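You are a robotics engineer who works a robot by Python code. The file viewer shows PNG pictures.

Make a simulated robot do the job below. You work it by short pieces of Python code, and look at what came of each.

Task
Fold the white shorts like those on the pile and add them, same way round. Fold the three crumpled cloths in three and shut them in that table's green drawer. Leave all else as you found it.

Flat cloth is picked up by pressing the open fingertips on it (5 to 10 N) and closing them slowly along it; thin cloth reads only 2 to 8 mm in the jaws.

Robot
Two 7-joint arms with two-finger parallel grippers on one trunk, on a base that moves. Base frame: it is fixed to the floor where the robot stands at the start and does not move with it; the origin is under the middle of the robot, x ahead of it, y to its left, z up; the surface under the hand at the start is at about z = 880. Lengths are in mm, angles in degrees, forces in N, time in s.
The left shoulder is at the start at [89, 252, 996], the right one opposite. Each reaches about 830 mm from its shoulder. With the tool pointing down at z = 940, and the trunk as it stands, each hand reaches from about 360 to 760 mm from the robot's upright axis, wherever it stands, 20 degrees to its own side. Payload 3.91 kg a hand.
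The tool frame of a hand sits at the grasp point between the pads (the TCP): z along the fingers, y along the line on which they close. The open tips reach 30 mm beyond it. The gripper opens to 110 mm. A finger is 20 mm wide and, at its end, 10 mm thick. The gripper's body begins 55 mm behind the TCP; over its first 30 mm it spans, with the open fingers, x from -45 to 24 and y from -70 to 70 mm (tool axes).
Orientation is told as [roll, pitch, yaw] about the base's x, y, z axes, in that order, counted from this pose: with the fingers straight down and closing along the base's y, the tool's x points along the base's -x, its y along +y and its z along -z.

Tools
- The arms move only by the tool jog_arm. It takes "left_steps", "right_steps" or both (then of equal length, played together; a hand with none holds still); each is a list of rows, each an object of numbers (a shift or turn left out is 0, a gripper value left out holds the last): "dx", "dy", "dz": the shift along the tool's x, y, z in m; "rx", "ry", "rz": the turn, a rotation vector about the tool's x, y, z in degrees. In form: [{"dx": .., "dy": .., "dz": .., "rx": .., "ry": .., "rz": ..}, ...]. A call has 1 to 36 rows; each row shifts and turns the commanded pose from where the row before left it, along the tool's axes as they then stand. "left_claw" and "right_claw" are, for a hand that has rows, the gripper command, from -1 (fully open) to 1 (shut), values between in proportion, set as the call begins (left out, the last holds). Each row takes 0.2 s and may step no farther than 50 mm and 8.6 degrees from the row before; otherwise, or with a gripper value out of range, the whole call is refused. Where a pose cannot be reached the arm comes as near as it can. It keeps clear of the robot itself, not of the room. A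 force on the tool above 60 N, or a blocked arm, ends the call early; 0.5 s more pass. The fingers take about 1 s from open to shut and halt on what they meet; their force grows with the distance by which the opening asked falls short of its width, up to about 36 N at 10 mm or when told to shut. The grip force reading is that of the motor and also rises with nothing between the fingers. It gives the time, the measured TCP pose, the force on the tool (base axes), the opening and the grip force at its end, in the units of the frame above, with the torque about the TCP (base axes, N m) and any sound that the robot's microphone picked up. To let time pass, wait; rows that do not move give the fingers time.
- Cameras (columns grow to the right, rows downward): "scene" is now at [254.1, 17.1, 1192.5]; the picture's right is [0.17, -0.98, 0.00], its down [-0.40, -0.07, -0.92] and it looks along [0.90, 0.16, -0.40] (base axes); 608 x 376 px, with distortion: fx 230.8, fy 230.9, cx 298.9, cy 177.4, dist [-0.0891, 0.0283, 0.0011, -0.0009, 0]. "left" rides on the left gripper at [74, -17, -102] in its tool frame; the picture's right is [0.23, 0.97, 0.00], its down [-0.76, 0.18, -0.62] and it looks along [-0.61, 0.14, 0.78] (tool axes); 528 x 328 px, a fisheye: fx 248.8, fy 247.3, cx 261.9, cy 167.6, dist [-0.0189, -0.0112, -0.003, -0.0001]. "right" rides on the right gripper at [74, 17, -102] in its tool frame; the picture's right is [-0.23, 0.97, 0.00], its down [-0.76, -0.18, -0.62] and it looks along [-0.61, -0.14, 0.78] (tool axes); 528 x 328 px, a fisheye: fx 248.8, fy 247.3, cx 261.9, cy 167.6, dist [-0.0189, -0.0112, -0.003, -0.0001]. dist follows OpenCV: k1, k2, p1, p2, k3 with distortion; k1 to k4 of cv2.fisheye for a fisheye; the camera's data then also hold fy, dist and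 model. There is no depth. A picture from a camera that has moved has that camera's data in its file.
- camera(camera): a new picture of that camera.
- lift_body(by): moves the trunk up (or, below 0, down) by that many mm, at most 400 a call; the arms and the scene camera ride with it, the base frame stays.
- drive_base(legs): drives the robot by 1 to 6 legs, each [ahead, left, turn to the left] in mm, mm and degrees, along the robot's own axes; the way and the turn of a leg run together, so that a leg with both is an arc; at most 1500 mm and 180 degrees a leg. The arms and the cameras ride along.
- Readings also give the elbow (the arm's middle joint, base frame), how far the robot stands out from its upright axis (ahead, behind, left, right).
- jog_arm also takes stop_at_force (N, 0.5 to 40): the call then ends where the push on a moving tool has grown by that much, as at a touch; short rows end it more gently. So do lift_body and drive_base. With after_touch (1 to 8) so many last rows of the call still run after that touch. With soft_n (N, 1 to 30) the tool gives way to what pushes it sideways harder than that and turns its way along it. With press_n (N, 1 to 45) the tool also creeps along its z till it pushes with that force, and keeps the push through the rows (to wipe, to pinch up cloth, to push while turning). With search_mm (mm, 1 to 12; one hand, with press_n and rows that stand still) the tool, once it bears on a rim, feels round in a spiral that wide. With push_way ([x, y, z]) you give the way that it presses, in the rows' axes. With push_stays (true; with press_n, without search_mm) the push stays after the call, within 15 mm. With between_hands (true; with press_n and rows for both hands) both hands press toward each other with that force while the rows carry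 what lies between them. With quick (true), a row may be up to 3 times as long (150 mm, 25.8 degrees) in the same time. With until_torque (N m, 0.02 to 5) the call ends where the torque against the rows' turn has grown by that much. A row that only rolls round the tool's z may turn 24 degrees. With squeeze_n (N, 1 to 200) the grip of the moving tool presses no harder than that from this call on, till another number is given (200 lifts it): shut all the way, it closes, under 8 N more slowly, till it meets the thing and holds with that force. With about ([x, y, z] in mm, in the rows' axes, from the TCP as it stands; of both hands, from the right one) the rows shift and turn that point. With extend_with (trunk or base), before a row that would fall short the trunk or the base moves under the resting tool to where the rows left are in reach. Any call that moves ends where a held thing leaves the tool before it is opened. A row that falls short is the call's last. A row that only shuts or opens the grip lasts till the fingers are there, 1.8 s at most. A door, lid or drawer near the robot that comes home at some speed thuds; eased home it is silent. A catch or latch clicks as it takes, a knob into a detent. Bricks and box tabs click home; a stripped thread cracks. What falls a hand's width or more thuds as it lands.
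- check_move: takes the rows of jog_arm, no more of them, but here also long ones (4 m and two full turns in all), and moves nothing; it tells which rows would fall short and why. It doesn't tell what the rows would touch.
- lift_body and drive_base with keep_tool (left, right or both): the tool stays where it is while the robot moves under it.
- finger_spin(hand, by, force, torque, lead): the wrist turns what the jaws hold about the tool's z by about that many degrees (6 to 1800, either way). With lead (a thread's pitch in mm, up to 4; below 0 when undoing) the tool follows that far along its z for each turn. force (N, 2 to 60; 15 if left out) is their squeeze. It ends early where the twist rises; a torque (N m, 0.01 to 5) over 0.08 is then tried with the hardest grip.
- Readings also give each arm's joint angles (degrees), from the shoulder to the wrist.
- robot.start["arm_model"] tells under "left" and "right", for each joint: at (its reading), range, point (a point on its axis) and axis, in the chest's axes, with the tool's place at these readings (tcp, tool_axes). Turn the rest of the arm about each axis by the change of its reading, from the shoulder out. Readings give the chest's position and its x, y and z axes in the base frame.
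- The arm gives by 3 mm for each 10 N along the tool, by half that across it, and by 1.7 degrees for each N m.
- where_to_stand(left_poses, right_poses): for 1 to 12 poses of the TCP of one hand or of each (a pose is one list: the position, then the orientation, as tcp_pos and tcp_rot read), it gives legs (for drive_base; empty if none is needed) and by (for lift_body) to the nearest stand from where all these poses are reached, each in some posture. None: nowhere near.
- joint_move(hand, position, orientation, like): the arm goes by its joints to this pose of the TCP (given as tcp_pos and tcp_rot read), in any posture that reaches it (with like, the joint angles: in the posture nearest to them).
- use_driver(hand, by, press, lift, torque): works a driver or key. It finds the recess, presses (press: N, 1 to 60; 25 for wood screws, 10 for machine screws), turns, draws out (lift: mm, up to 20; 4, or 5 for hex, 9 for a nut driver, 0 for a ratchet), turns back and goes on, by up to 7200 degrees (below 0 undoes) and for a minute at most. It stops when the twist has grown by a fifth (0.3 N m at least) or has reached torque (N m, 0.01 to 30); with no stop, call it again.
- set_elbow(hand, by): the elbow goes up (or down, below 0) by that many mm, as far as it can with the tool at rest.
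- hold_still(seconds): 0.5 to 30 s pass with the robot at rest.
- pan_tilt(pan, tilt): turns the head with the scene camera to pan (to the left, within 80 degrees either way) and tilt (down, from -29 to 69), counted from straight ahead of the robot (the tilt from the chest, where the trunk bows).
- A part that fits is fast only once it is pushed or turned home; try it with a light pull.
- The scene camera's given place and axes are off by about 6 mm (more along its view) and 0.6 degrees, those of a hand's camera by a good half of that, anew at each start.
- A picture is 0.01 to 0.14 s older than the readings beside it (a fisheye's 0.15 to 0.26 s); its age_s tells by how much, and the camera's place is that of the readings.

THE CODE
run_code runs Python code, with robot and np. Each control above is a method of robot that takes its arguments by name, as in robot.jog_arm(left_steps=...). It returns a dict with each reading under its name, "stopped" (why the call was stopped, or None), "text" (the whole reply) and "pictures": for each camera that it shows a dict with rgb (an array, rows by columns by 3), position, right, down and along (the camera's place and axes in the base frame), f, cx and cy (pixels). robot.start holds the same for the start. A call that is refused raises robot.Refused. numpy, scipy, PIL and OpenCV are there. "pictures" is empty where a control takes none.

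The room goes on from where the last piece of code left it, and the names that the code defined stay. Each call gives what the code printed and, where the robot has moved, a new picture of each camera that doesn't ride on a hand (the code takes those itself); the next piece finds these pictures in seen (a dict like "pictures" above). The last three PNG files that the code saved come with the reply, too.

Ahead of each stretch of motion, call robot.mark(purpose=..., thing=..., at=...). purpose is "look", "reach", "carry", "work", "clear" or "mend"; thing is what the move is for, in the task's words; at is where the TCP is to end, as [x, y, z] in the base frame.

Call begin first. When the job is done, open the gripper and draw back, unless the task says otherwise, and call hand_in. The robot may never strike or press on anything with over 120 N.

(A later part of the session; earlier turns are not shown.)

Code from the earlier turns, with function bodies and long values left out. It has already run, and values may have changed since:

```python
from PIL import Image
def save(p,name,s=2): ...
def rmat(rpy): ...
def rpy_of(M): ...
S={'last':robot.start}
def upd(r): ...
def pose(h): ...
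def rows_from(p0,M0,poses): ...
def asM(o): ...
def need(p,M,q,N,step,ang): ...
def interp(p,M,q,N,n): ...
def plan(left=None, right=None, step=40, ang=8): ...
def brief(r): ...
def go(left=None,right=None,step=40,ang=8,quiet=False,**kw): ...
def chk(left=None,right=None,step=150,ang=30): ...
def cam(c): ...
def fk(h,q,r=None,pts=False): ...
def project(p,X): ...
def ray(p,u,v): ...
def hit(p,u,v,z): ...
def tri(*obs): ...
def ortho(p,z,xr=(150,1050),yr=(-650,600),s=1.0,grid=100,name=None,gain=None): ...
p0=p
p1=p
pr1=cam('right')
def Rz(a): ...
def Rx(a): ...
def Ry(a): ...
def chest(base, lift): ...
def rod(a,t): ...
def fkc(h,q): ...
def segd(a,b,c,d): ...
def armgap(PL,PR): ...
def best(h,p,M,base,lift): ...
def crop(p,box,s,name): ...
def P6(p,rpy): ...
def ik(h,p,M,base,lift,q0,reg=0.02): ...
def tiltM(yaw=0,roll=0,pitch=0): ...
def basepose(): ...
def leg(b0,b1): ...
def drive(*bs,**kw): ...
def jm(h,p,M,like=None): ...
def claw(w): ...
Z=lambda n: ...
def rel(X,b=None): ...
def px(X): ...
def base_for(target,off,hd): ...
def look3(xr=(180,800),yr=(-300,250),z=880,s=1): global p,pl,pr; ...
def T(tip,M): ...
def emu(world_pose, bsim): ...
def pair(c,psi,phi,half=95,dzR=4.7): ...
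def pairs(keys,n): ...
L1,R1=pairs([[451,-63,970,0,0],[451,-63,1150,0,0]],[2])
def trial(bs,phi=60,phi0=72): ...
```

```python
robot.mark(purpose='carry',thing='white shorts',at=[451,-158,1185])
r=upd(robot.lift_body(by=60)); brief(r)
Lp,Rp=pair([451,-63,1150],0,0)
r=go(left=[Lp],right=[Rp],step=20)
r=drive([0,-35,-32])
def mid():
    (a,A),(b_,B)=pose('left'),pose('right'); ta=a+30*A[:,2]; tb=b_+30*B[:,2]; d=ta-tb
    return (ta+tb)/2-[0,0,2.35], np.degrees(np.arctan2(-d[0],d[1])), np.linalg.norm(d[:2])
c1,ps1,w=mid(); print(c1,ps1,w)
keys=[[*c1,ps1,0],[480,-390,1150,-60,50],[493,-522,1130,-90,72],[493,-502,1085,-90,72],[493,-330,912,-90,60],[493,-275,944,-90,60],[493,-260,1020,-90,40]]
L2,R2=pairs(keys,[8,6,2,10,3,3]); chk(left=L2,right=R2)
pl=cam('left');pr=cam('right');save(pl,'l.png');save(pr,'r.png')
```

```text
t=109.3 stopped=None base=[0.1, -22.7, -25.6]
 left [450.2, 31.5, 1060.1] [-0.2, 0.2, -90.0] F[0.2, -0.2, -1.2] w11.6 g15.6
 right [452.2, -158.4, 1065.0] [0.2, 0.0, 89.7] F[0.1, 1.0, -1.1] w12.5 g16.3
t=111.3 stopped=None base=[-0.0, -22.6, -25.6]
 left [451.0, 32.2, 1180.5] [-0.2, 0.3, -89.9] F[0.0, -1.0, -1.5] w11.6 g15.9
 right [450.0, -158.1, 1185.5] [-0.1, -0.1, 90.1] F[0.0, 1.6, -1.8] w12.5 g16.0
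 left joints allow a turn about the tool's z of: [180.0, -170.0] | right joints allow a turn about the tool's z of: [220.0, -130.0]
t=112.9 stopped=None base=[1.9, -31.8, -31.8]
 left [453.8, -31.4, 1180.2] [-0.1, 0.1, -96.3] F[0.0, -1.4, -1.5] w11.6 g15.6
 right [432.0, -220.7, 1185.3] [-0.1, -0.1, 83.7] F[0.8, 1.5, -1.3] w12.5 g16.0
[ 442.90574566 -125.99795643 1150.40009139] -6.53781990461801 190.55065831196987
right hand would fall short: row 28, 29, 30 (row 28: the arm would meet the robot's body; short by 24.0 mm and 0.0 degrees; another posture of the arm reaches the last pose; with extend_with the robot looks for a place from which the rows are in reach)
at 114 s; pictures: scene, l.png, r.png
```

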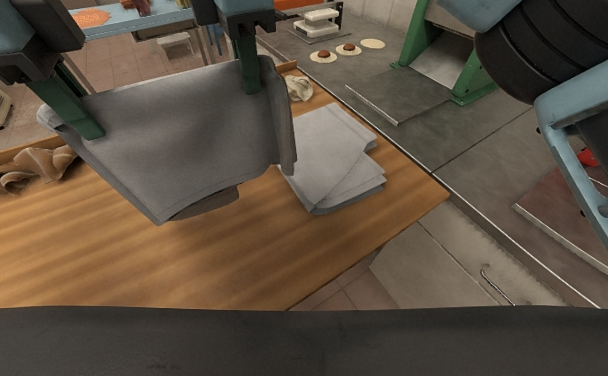

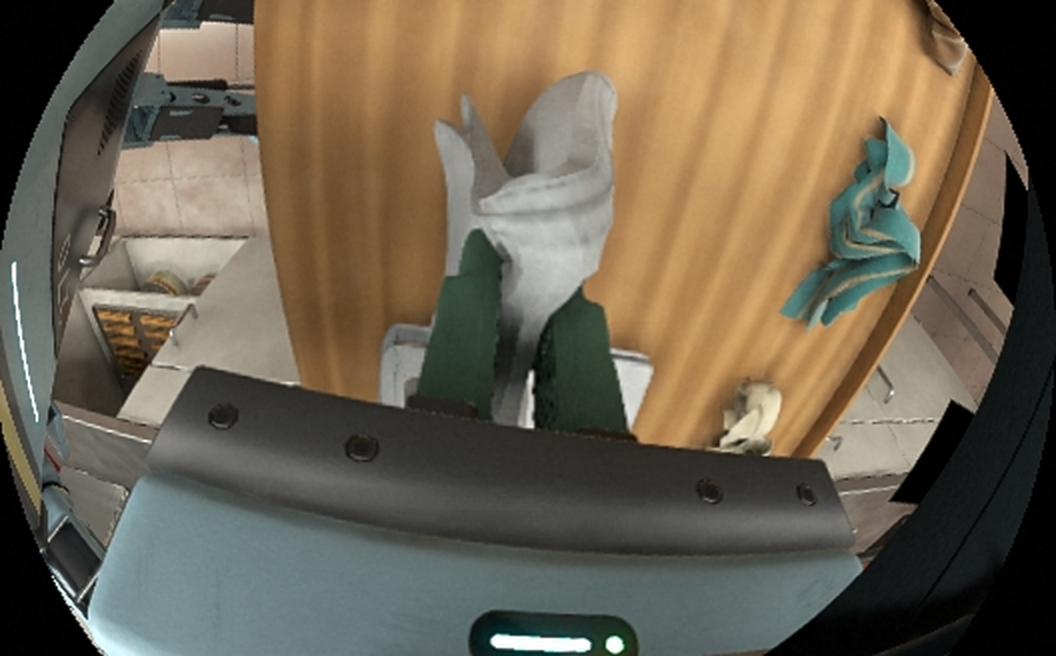

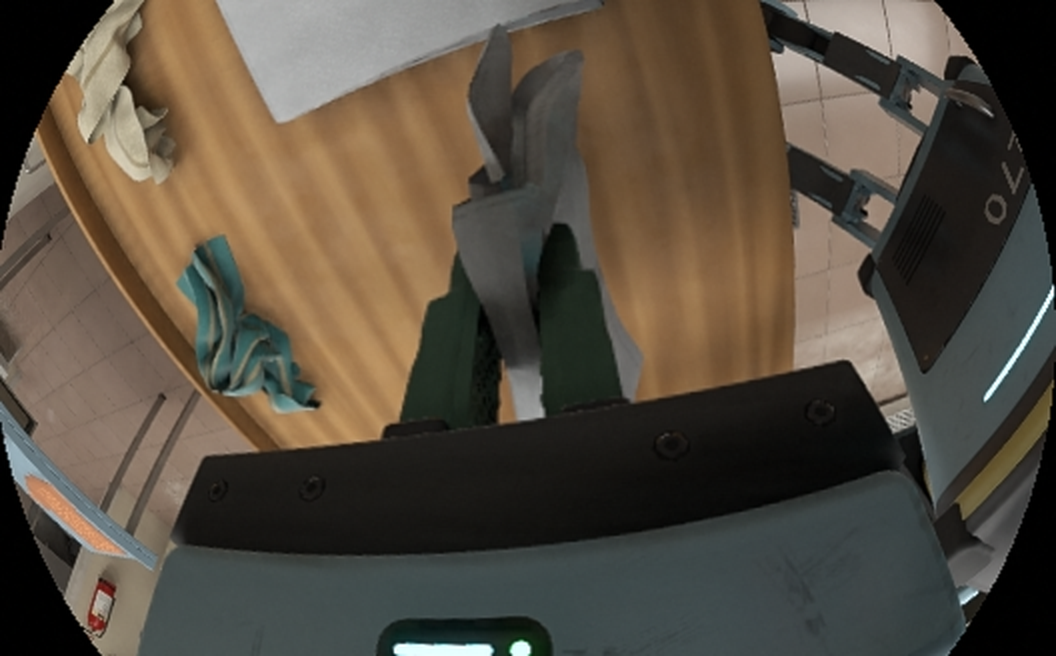

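```python
brief(S['last'])
c1,ps1,w=mid()
for tail in ([[493,-305,930,-90,58],[493,-300,985,-90,45],[493,-310,1040,-90,30]],[[493,-295,935,-90,55],[493,-290,990,-90,40],[493,-310,1040,-90,25]]):
    keys=[[*c1,ps1,0],[480,-390,1150,-60,50],[493,-522,1130,-90,72],[493,-502,1085,-90,72],[493,-330,912,-90,60]]+tail
    L2,R2=pairs(keys,[8,6,2,10,2,3,3]); chk(left=L2,right=R2)
p=cam('scene'); save(p,'s.png')
```

```text
t=112.9 stopped=None base=[1.9, -31.8, -31.8]
 left [453.8, -31.4, 1180.2] [-0.1, 0.1, -96.3] F[0.0, -1.4, -1.5] w11.6 g15.6
 right [432.0, -220.7, 1185.3] [-0.1, -0.1, 83.7] F[0.8, 1.5, -1.3] w12.5 g16.0
every row is in reach
every row is in reach
at 116 s; pictures: scene, s.png
```

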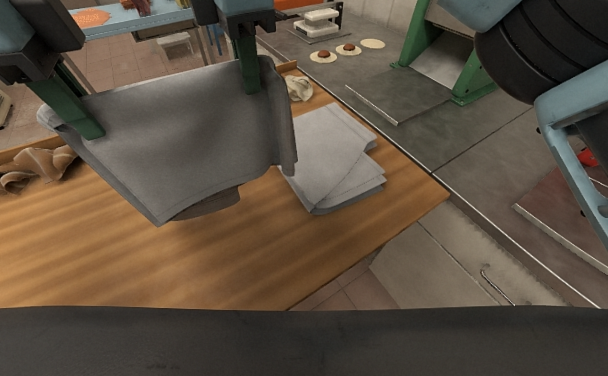

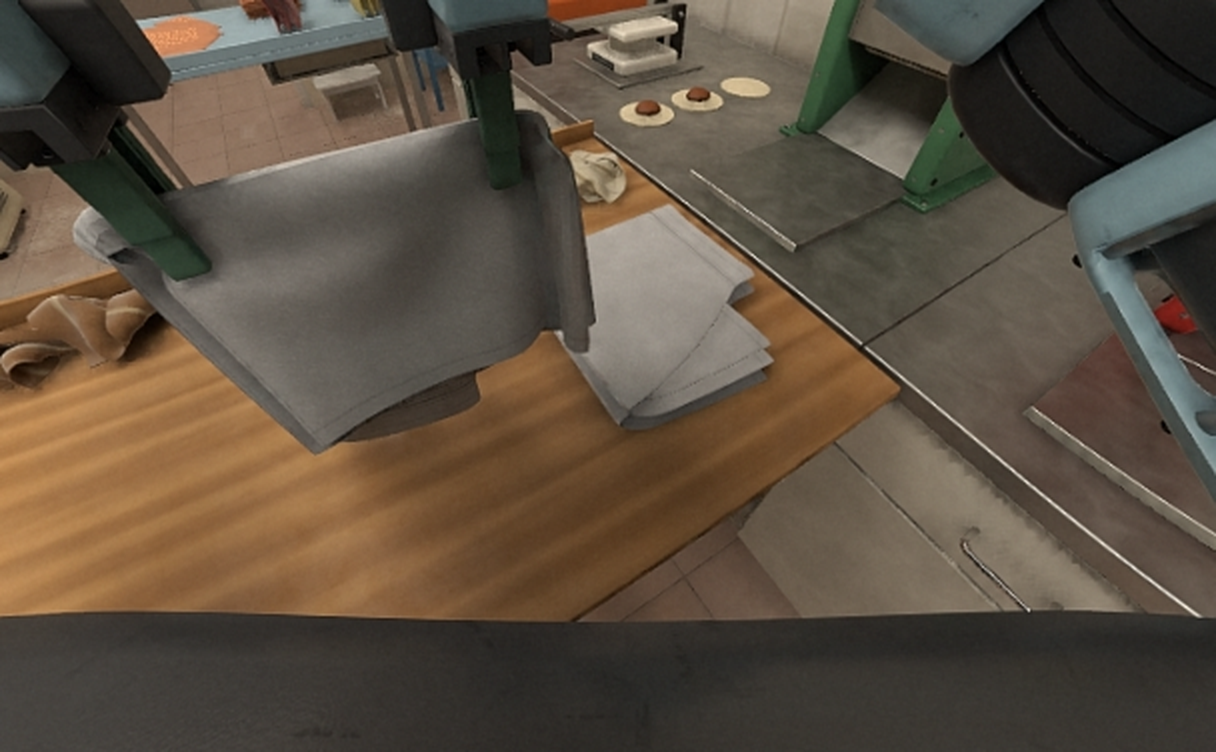

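```python
def run(Ls=None,Rs=None,quiet=False,**kw):
    a={}
    if Ls: a['left_steps']=rows_from(*pose('left'),[(q,asM(M)) for q,M in Ls])
    if Rs: a['right_steps']=rows_from(*pose('right'),[(q,asM(M)) for q,M in Rs])
    r=upd(robot.jog_arm(**a,**kw))
    if not quiet: brief(r)
    return r
robot.mark(purpose='carry',thing='white shorts',at=[398,-495,1150])
keys=[[*c1,ps1,0],[480,-390,1150,-60,50],[493,-522,1140,-90,72]]
L2,R2=pairs(keys,[15,10]); r=run(L2,R2)
r=upd(robot.hold_still(seconds=0.8))
pl=cam('left');pr=cam('right');save(pl,'l.png');save(pr,'r.png');p=cam('scene');save(p,'s.png')
```

```text
t=121.1 stopped=None base=[1.9, -31.8, -31.8]
 left [588.2, -493.1, 1149.2] [71.8, -0.4, 179.8] F[-1.2, 0.4, -1.9] w8.6 g18.8
 right [398.0, -492.8, 1153.5] [-72.1, -0.1, -0.2] F[1.2, 0.2, -1.3] w10.6 g16.3
 left joints allow a turn about the tool's z of: [50.0, -310.0] | right joints allow a turn about the tool's z of: [130.0, -210.0]
at 124 s; pictures: scene, l.png, r.png, s.png
```

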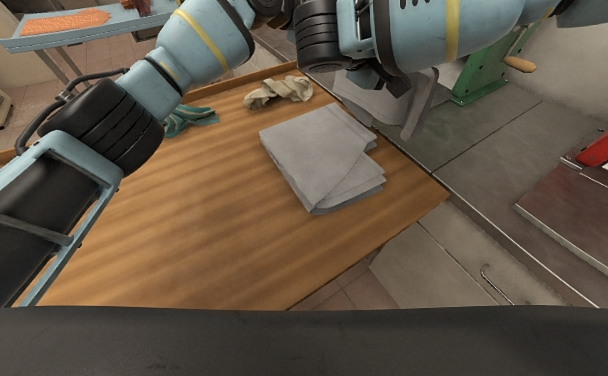

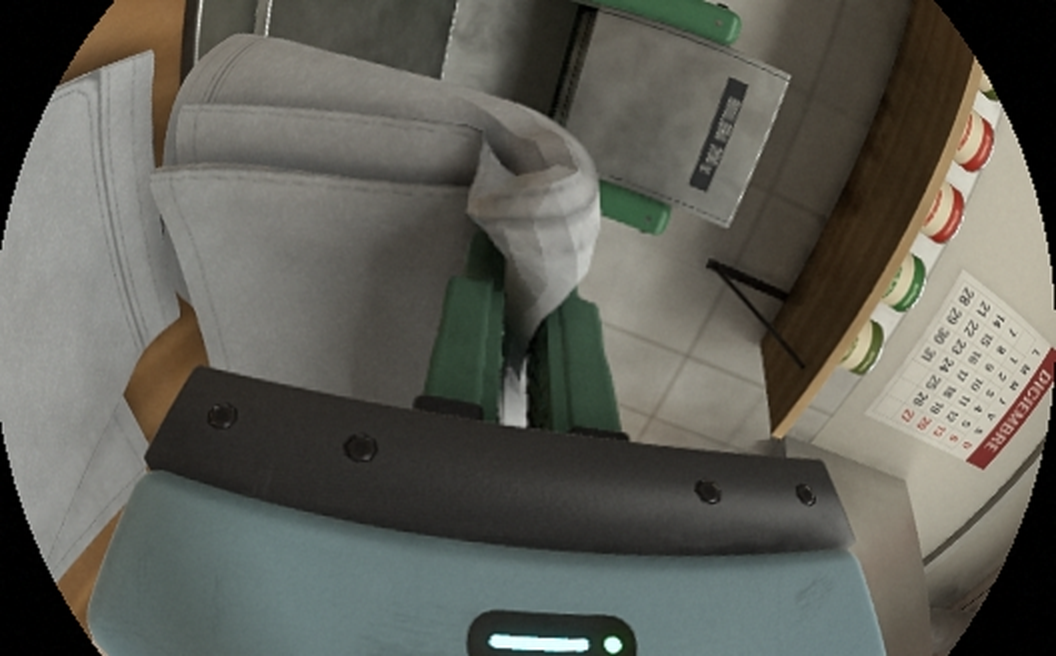

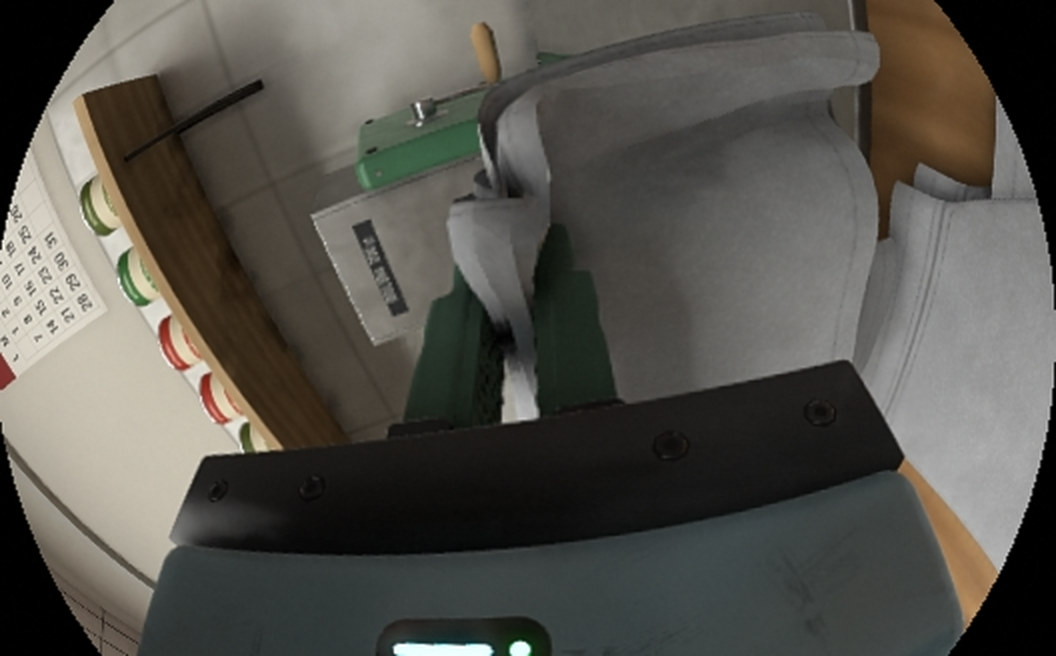

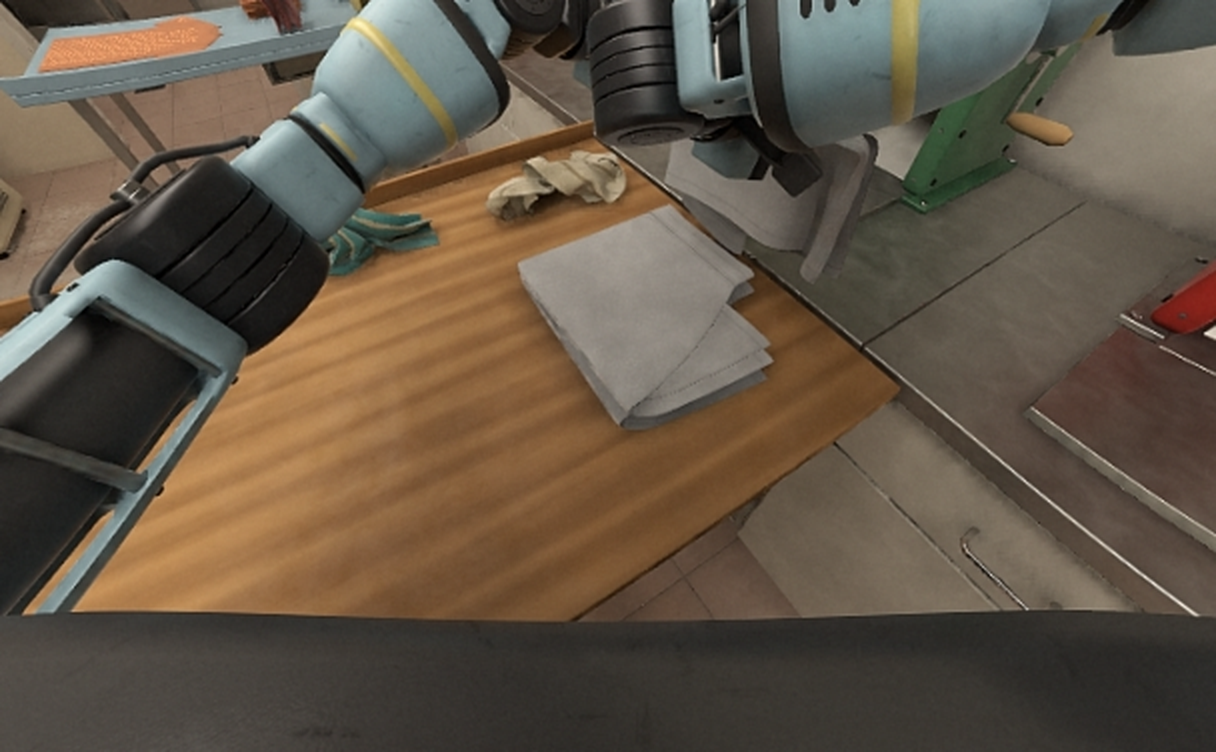

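```python
robot.mark(purpose='carry',thing='white shorts',at=[398,-305,930])
keys=[[493,-522,1140,-90,72],[493,-502,1085,-90,72],[493,-410,990,-90,66]]
L2,R2=pairs(keys,[4,9]); r=run(L2,R2)
pl=cam('left');pr=cam('right');save(pl,'l.png');save(pr,'r.png');p=cam('scene');save(p,'s.png')
```

```text
t=127.3 stopped=None base=[1.9, -31.8, -31.8]
 left [586.8, -383.1, 1002.3] [66.3, 0.2, -179.7] F[-1.6, 0.5, -0.9] w8.6 g19.4
 right [397.1, -382.0, 1007.9] [-66.0, 0.1, -0.1] F[1.1, 0.2, -0.7] w10.6 g16.3
 left joints allow a turn about the tool's z of: [60.0, -320.0] | right joints allow a turn about the tool's z of: [110.0, -130.0]
at 127 s; pictures: scene, l.png, r.png, s.png
```

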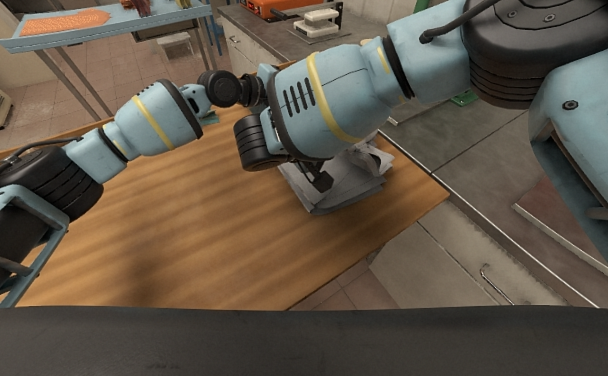

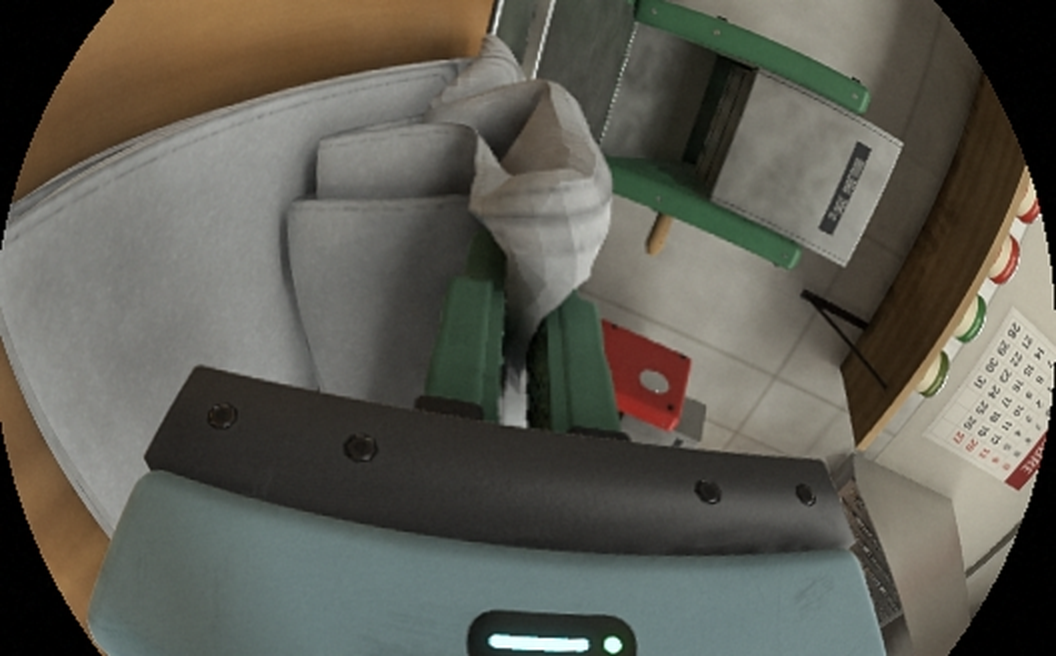

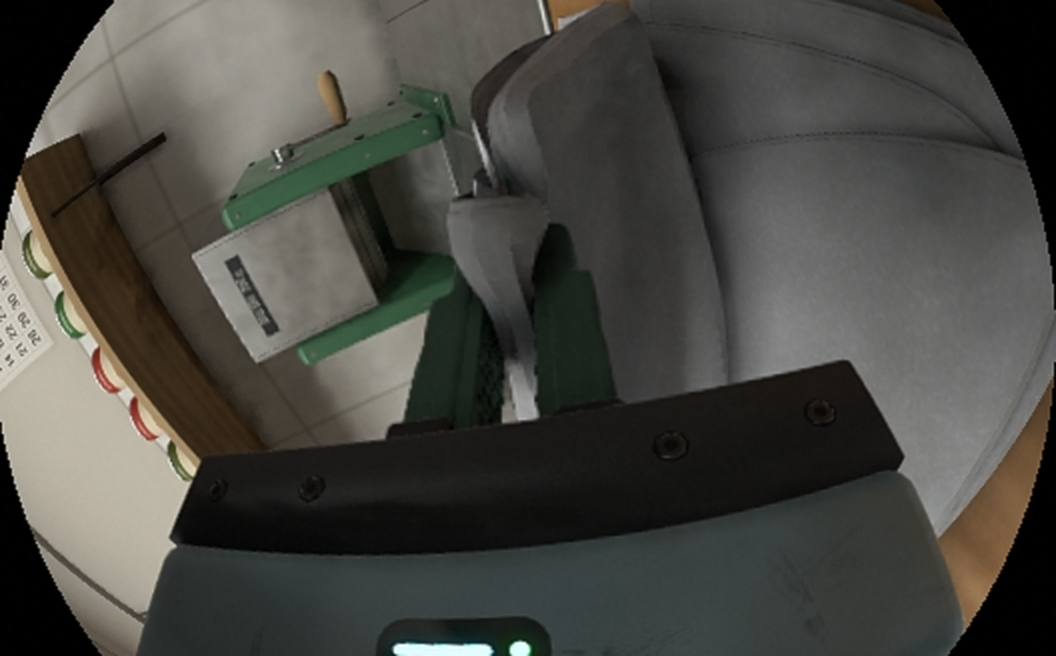

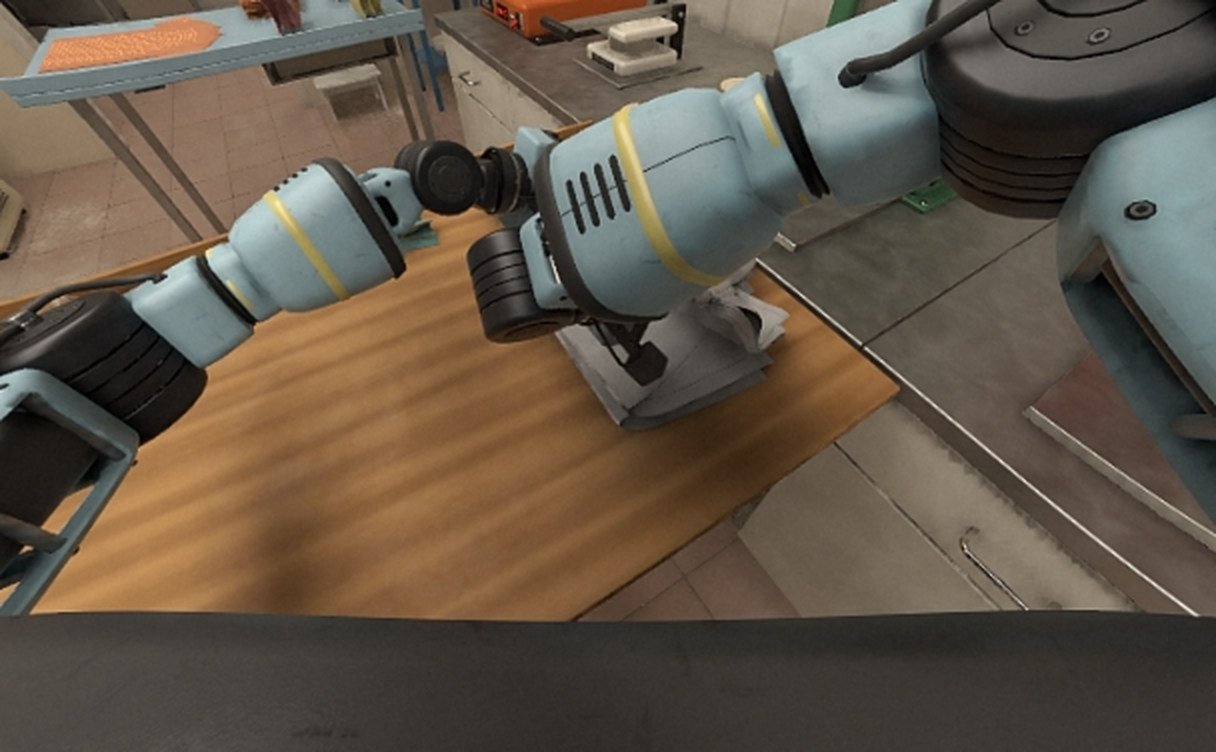

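```python
keys=[[493,-410,990,-90,66],[493,-360,945,-90,62],[493,-326,922,-90,60]]
L2,R2=pairs(keys,[5,4]); r=run(L2,R2)
pl=cam('left');pr=cam('right');save(pl,'l.png');save(pr,'r.png');p=cam('scene');save(p,'s.png')
```

```text
t=129.6 stopped=None base=[2.0, -31.7, -31.9]
 left [588.4, -299.6, 936.6] [60.2, 0.2, 179.9] F[-1.8, 0.1, -0.4] w8.6 g18.5
 right [398.0, -299.9, 941.9] [-59.8, 0.2, -0.1] F[1.3, -0.1, -1.3] w10.4 g16.3
 left joints allow a turn about the tool's z of: [60.0, -330.0] | right joints allow a turn about the tool's z of: [110.0, -20.0]
at 130 s; pictures: scene, l.png, r.png, s.png
```

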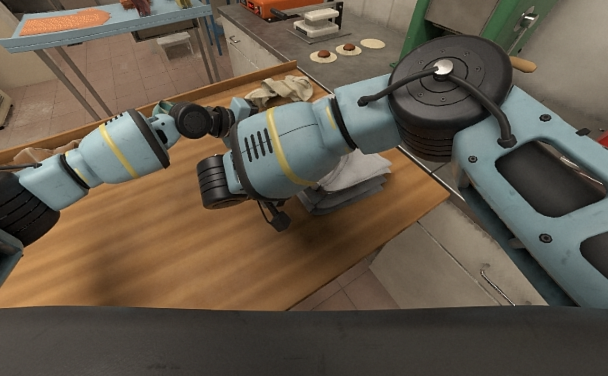

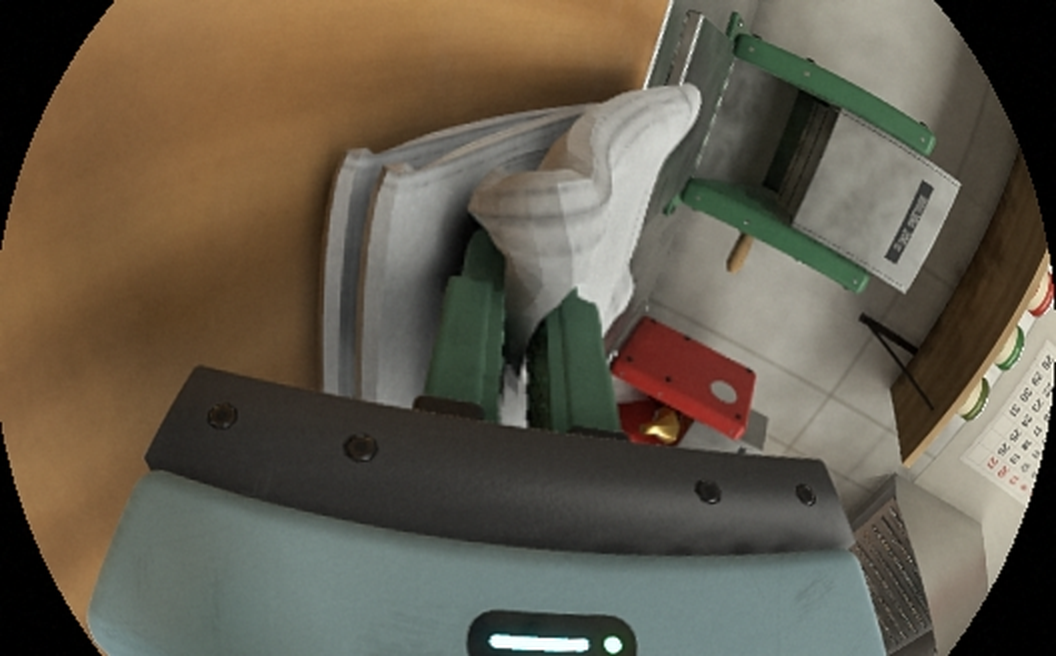

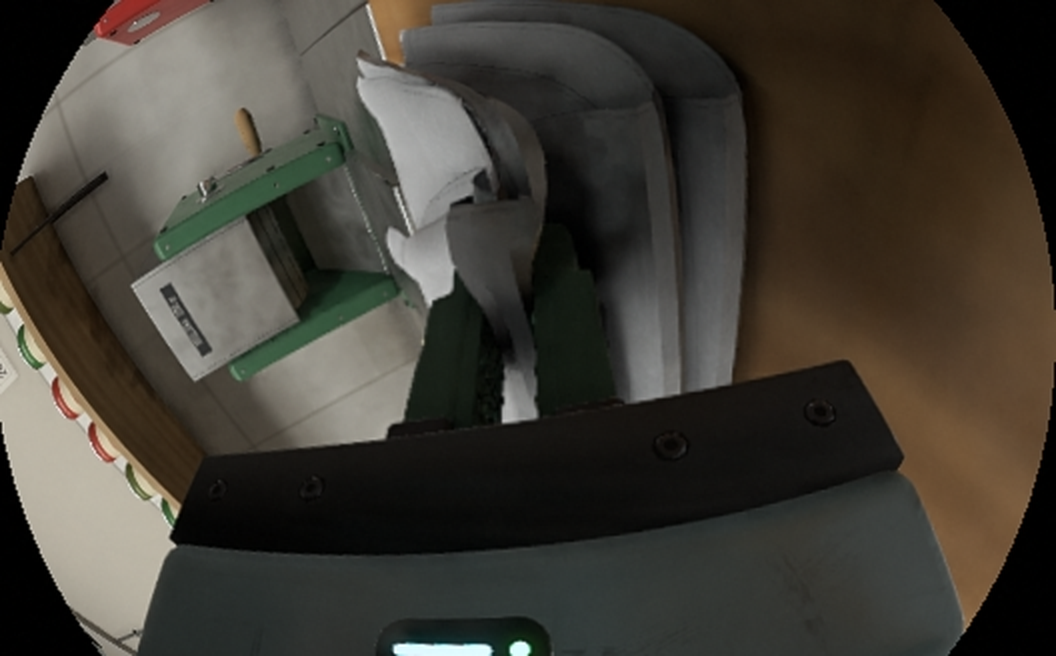

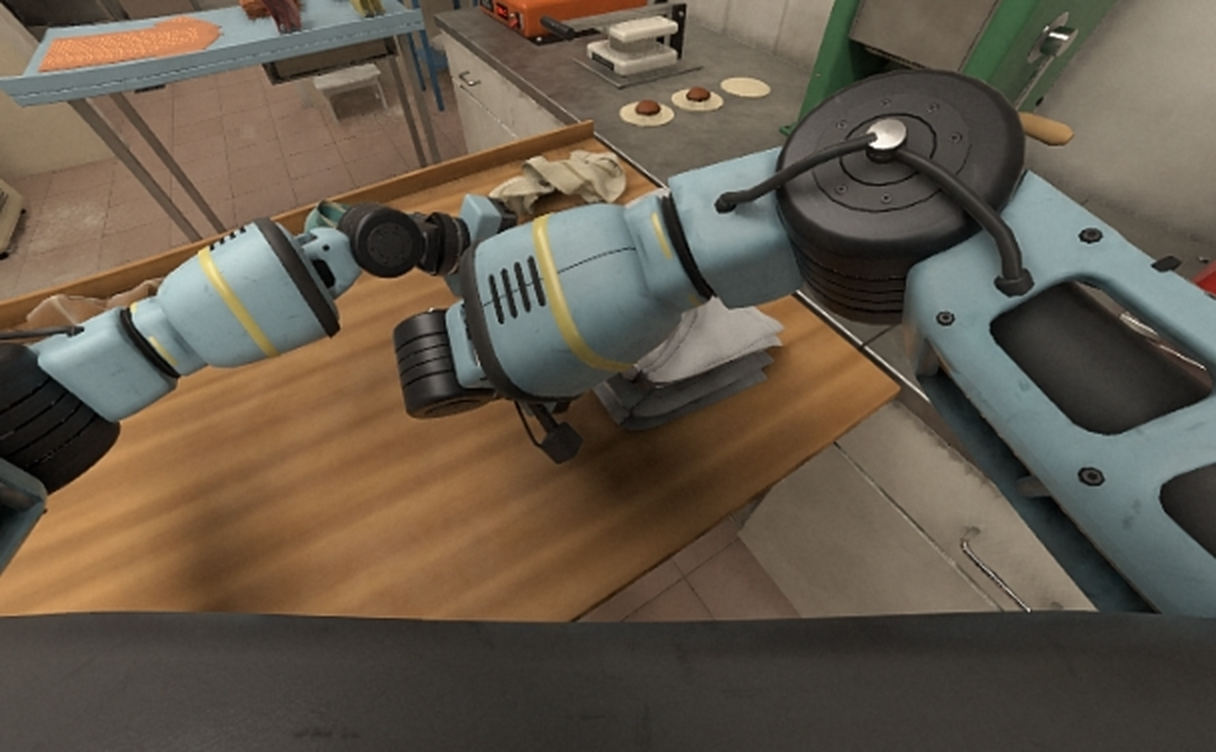

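```python
robot.mark(purpose='clear',thing='white shorts',at=[398,-290,1070])
r=upd(robot.jog_arm(left_steps=Z(2),right_steps=Z(2),left_claw=claw(32),right_claw=claw(32))); brief(r)
keys=[[493,-326,922,-90,60],[493,-293,938,-90,55],[493,-283,990,-90,40],[493,-290,1045,-90,20]]
L2,R2=pairs(keys,[3,3,3]); r=run(L2,R2)
pl=cam('left');pr=cam('right');save(pl,'l.png');save(pr,'r.png')
```

```text
t=130.5 stopped=None base=[2.0, -31.8, -31.9]
 left [588.8, -300.5, 941.2] [60.5, -0.1, -180.0] F[-0.1, -1.2, 5.8] w30.8 g0.0
 right [398.0, -301.5, 946.6] [-60.7, -0.2, -0.1] F[2.6, -3.3, 13.9] w30.6 g0.1
 left joints allow a turn about the tool's z of: [60.0, -330.0] | right joints allow a turn about the tool's z of: [110.0, -20.0]
t=133.4 stopped=None base=[1.9, -31.7, -31.8]
 left [587.6, -281.8, 1068.5] [19.3, 0.3, 179.6] F[-0.1, 0.4, -0.3] w31.5 g0.1
 right [397.8, -281.1, 1072.7] [-19.1, 0.0, 0.5] F[0.0, 0.0, 0.1] w32.5 g0.0
 left joints allow a turn about the tool's z of: [70.0, -270.0] | right joints allow a turn about the tool's z of: [130.0, -220.0]
at 133 s; pictures: scene, l.png, r.png
```

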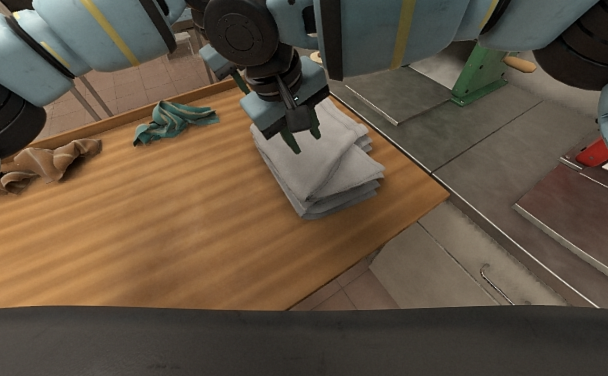

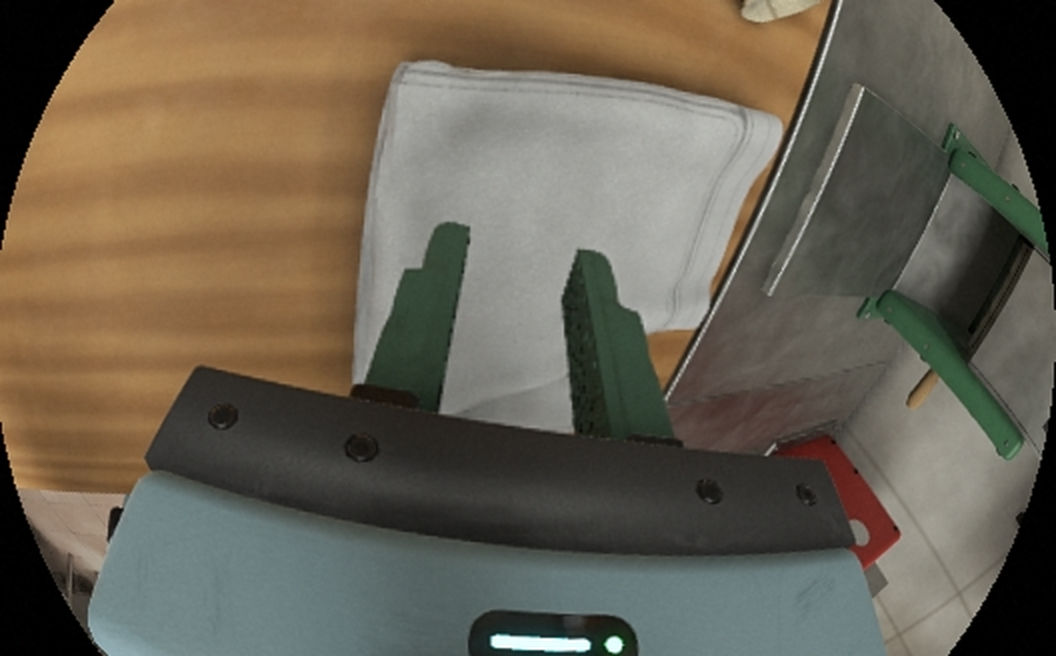

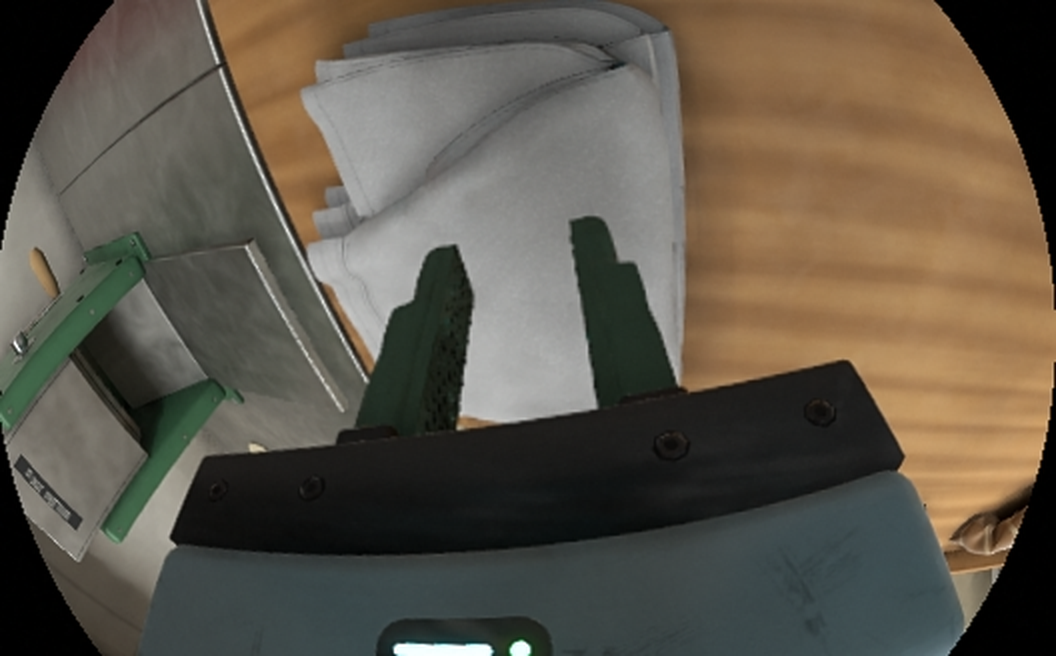

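```python
a=ortho(pl,925,xr=(280,700),yr=(-620,-220),s=1.4,grid=50); b=ortho(pr,925,xr=(280,700),yr=(-620,-220),s=1.4,grid=50); c=ortho(pr1,900,xr=(280,700),yr=(-620,-220),s=1.4,grid=50)
Image.fromarray(np.hstack([a,b,c])).save('a.png')
robot.mark(purpose='reach',thing='teal cloth',at=[690,-120,1020])
r=drive([5,0,8])
Lw=[([520,330,1080],tiltM(yaw=-60))]; Rw=[([690,-110,1020],tiltM(pitch=-15))]
chk(left=Lw,right=Rw,step=40,ang=8)
```

```text
t=135.8 stopped=None base=[5.2, 1.6, 8.3]
 left [615.2, 182.9, 1068.7] [19.3, 0.3, -140.6] F[-0.2, 0.0, -0.3] w31.5 g0.1
 right [469.0, 62.1, 1072.9] [-19.2, 0.0, 40.2] F[0.0, 0.1, -0.3] w32.5 g0.0
every row is in reach
at 136 s; pictures: scene, a.png
```

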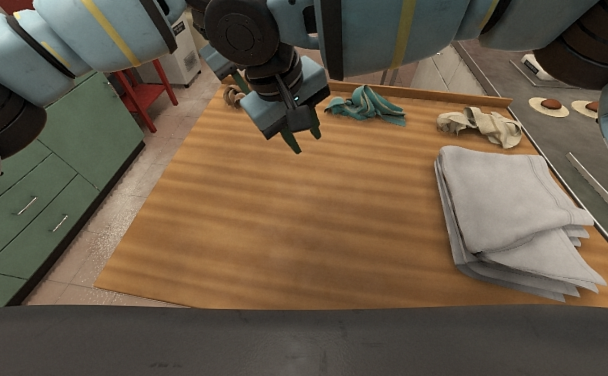

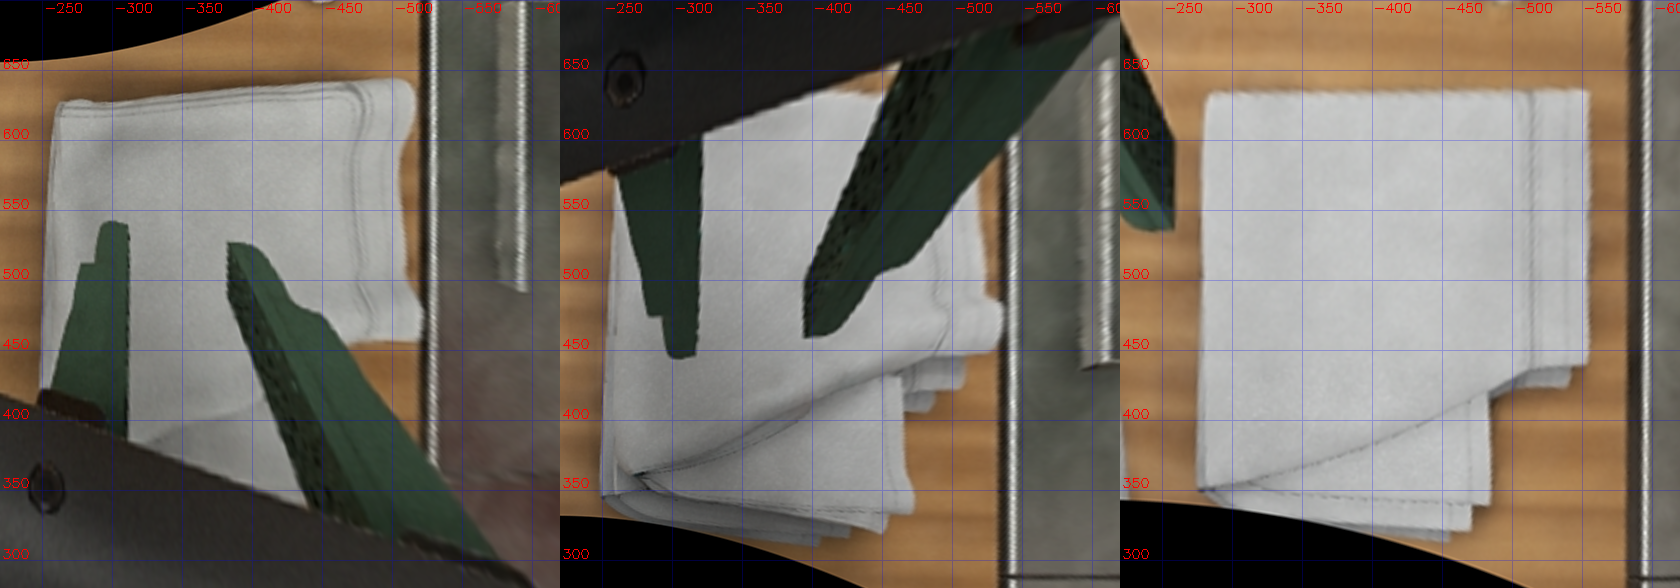

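```python
r=go(left=Lw,right=Rw,step=40,ang=8,right_claw=claw(60))
r=upd(robot.hold_still(seconds=0.5))
pl=cam('left');pr=cam('right');p5=p=cam('scene')
save(pr,'r.png')
a=ortho(p,880,xr=(280,700),yr=(-640,-220),s=1.6,grid=50); c=ortho(p1,880,xr=(280,700),yr=(-640,-220),s=1.6,grid=50)
Image.fromarray(np.hstack([a,c])).save('a.png')
ortho(pr,885,xr=(720,980),yr=(-280,80),s=3.2,grid=50,name='b.png')
```

```text
t=138.5 stopped=None base=[5.2, 1.7, 8.4]
 left [519.0, 330.7, 1079.8] [0.1, 0.0, -59.8] F[-0.2, 0.1, -0.3] w31.5 g0.1
 right [690.0, -109.3, 1019.9] [-0.1, -14.9, 0.4] F[0.0, 0.0, -0.3] w59.5 g0.0
 left joints allow a turn about the tool's z of: [150.0, -200.0] | right joints allow a turn about the tool's z of: [120.0, -220.0]
at 139 s; pictures: scene, r.png, a.png, b.png
```

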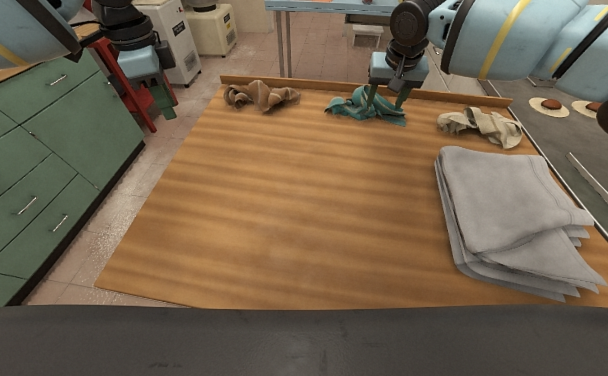

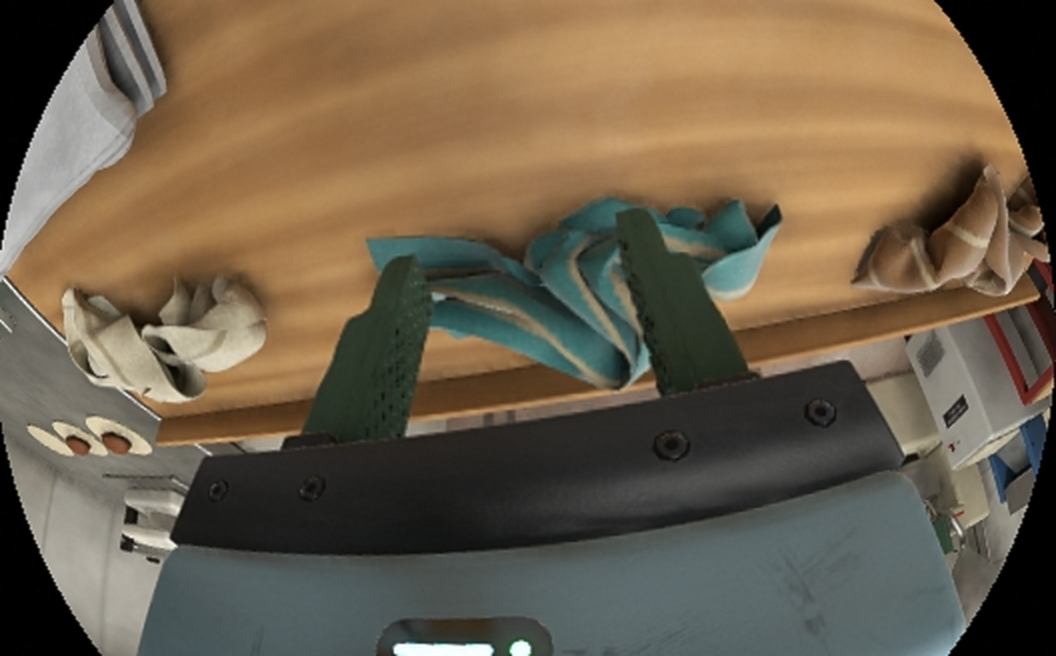

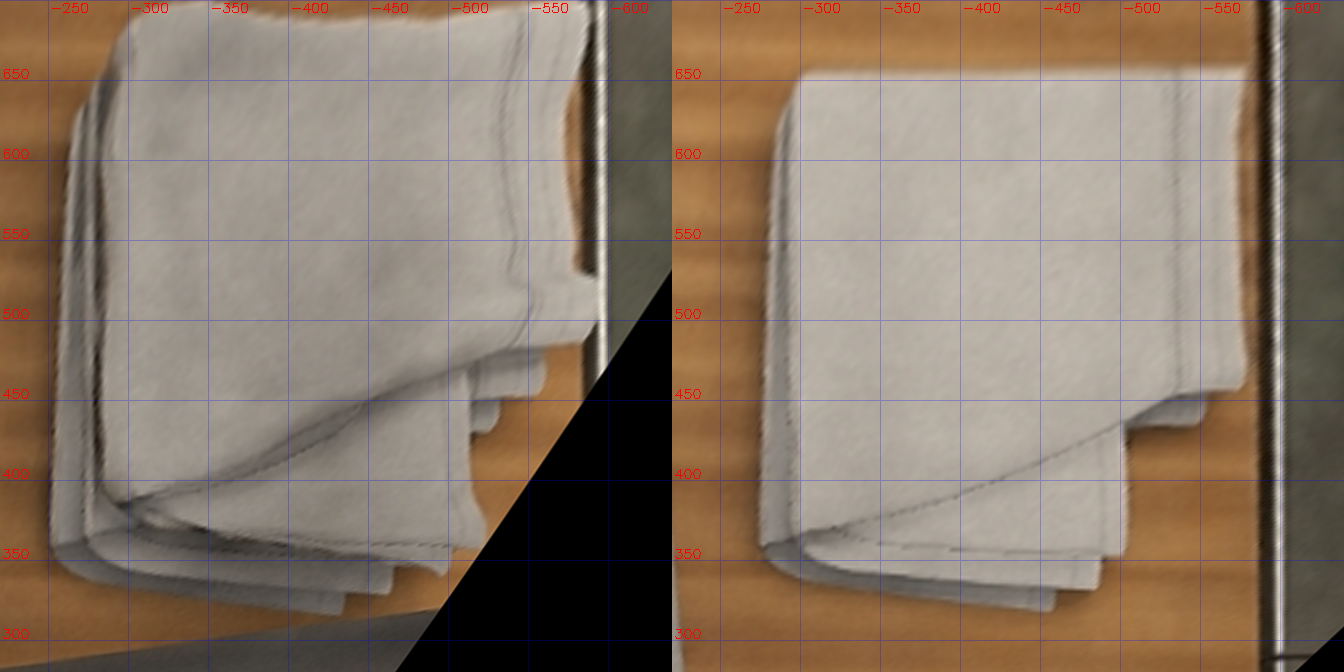

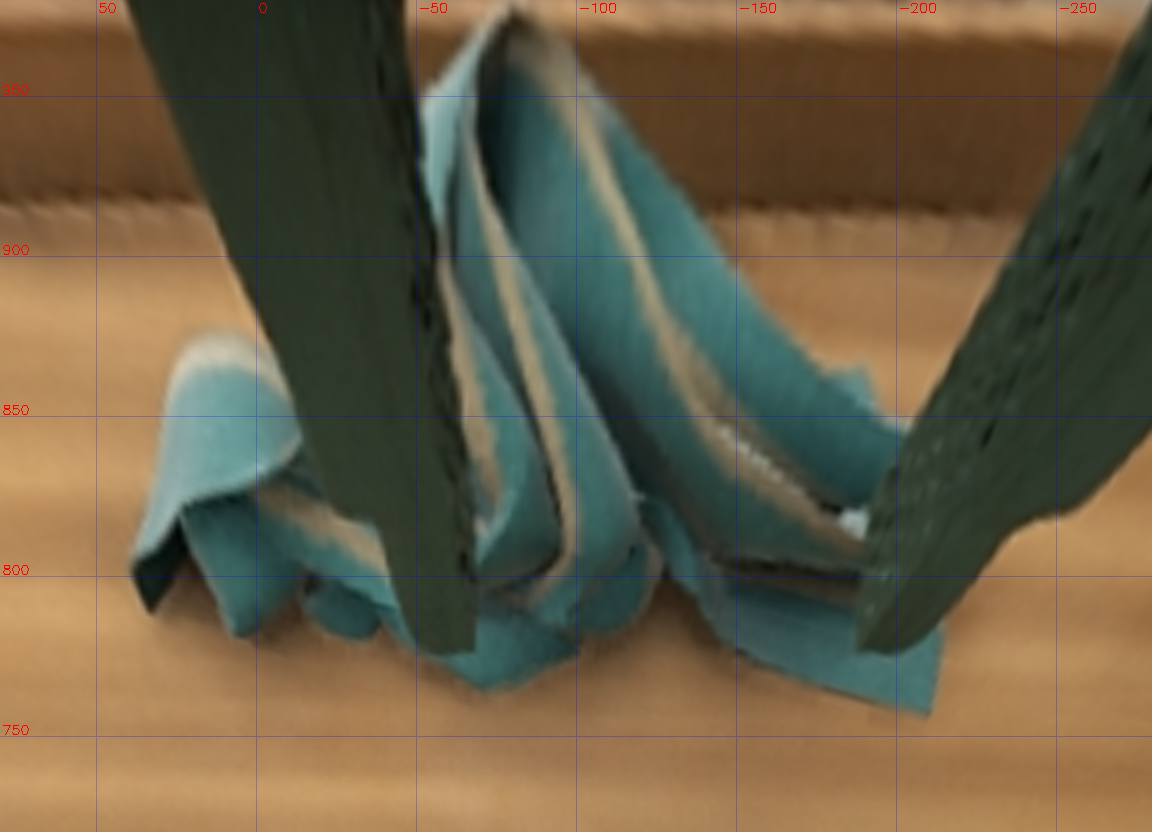

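```python
crop(p5,(310,70,430,140),9,'a.png'); crop(pr,(170,85,400,205),5,'b.png')
print(tri((pr,367/2,238/2),(p1,724/2,311/2),(p0,766/2,220/2)))
print(hit(pr,367/2,238/2,879),hit(pr,477/2,240/2,879))
```

```text
(array([ 763.22890727, -212.65172256,  878.10275946]), [np.float64(1.3), np.float64(2.3), np.float64(1.9)])
[ 761.08689917 -212.34494894  879.        ] [ 782.59219143 -149.88353465  879.        ]
at 139 s; pictures: a.png, b.png
```

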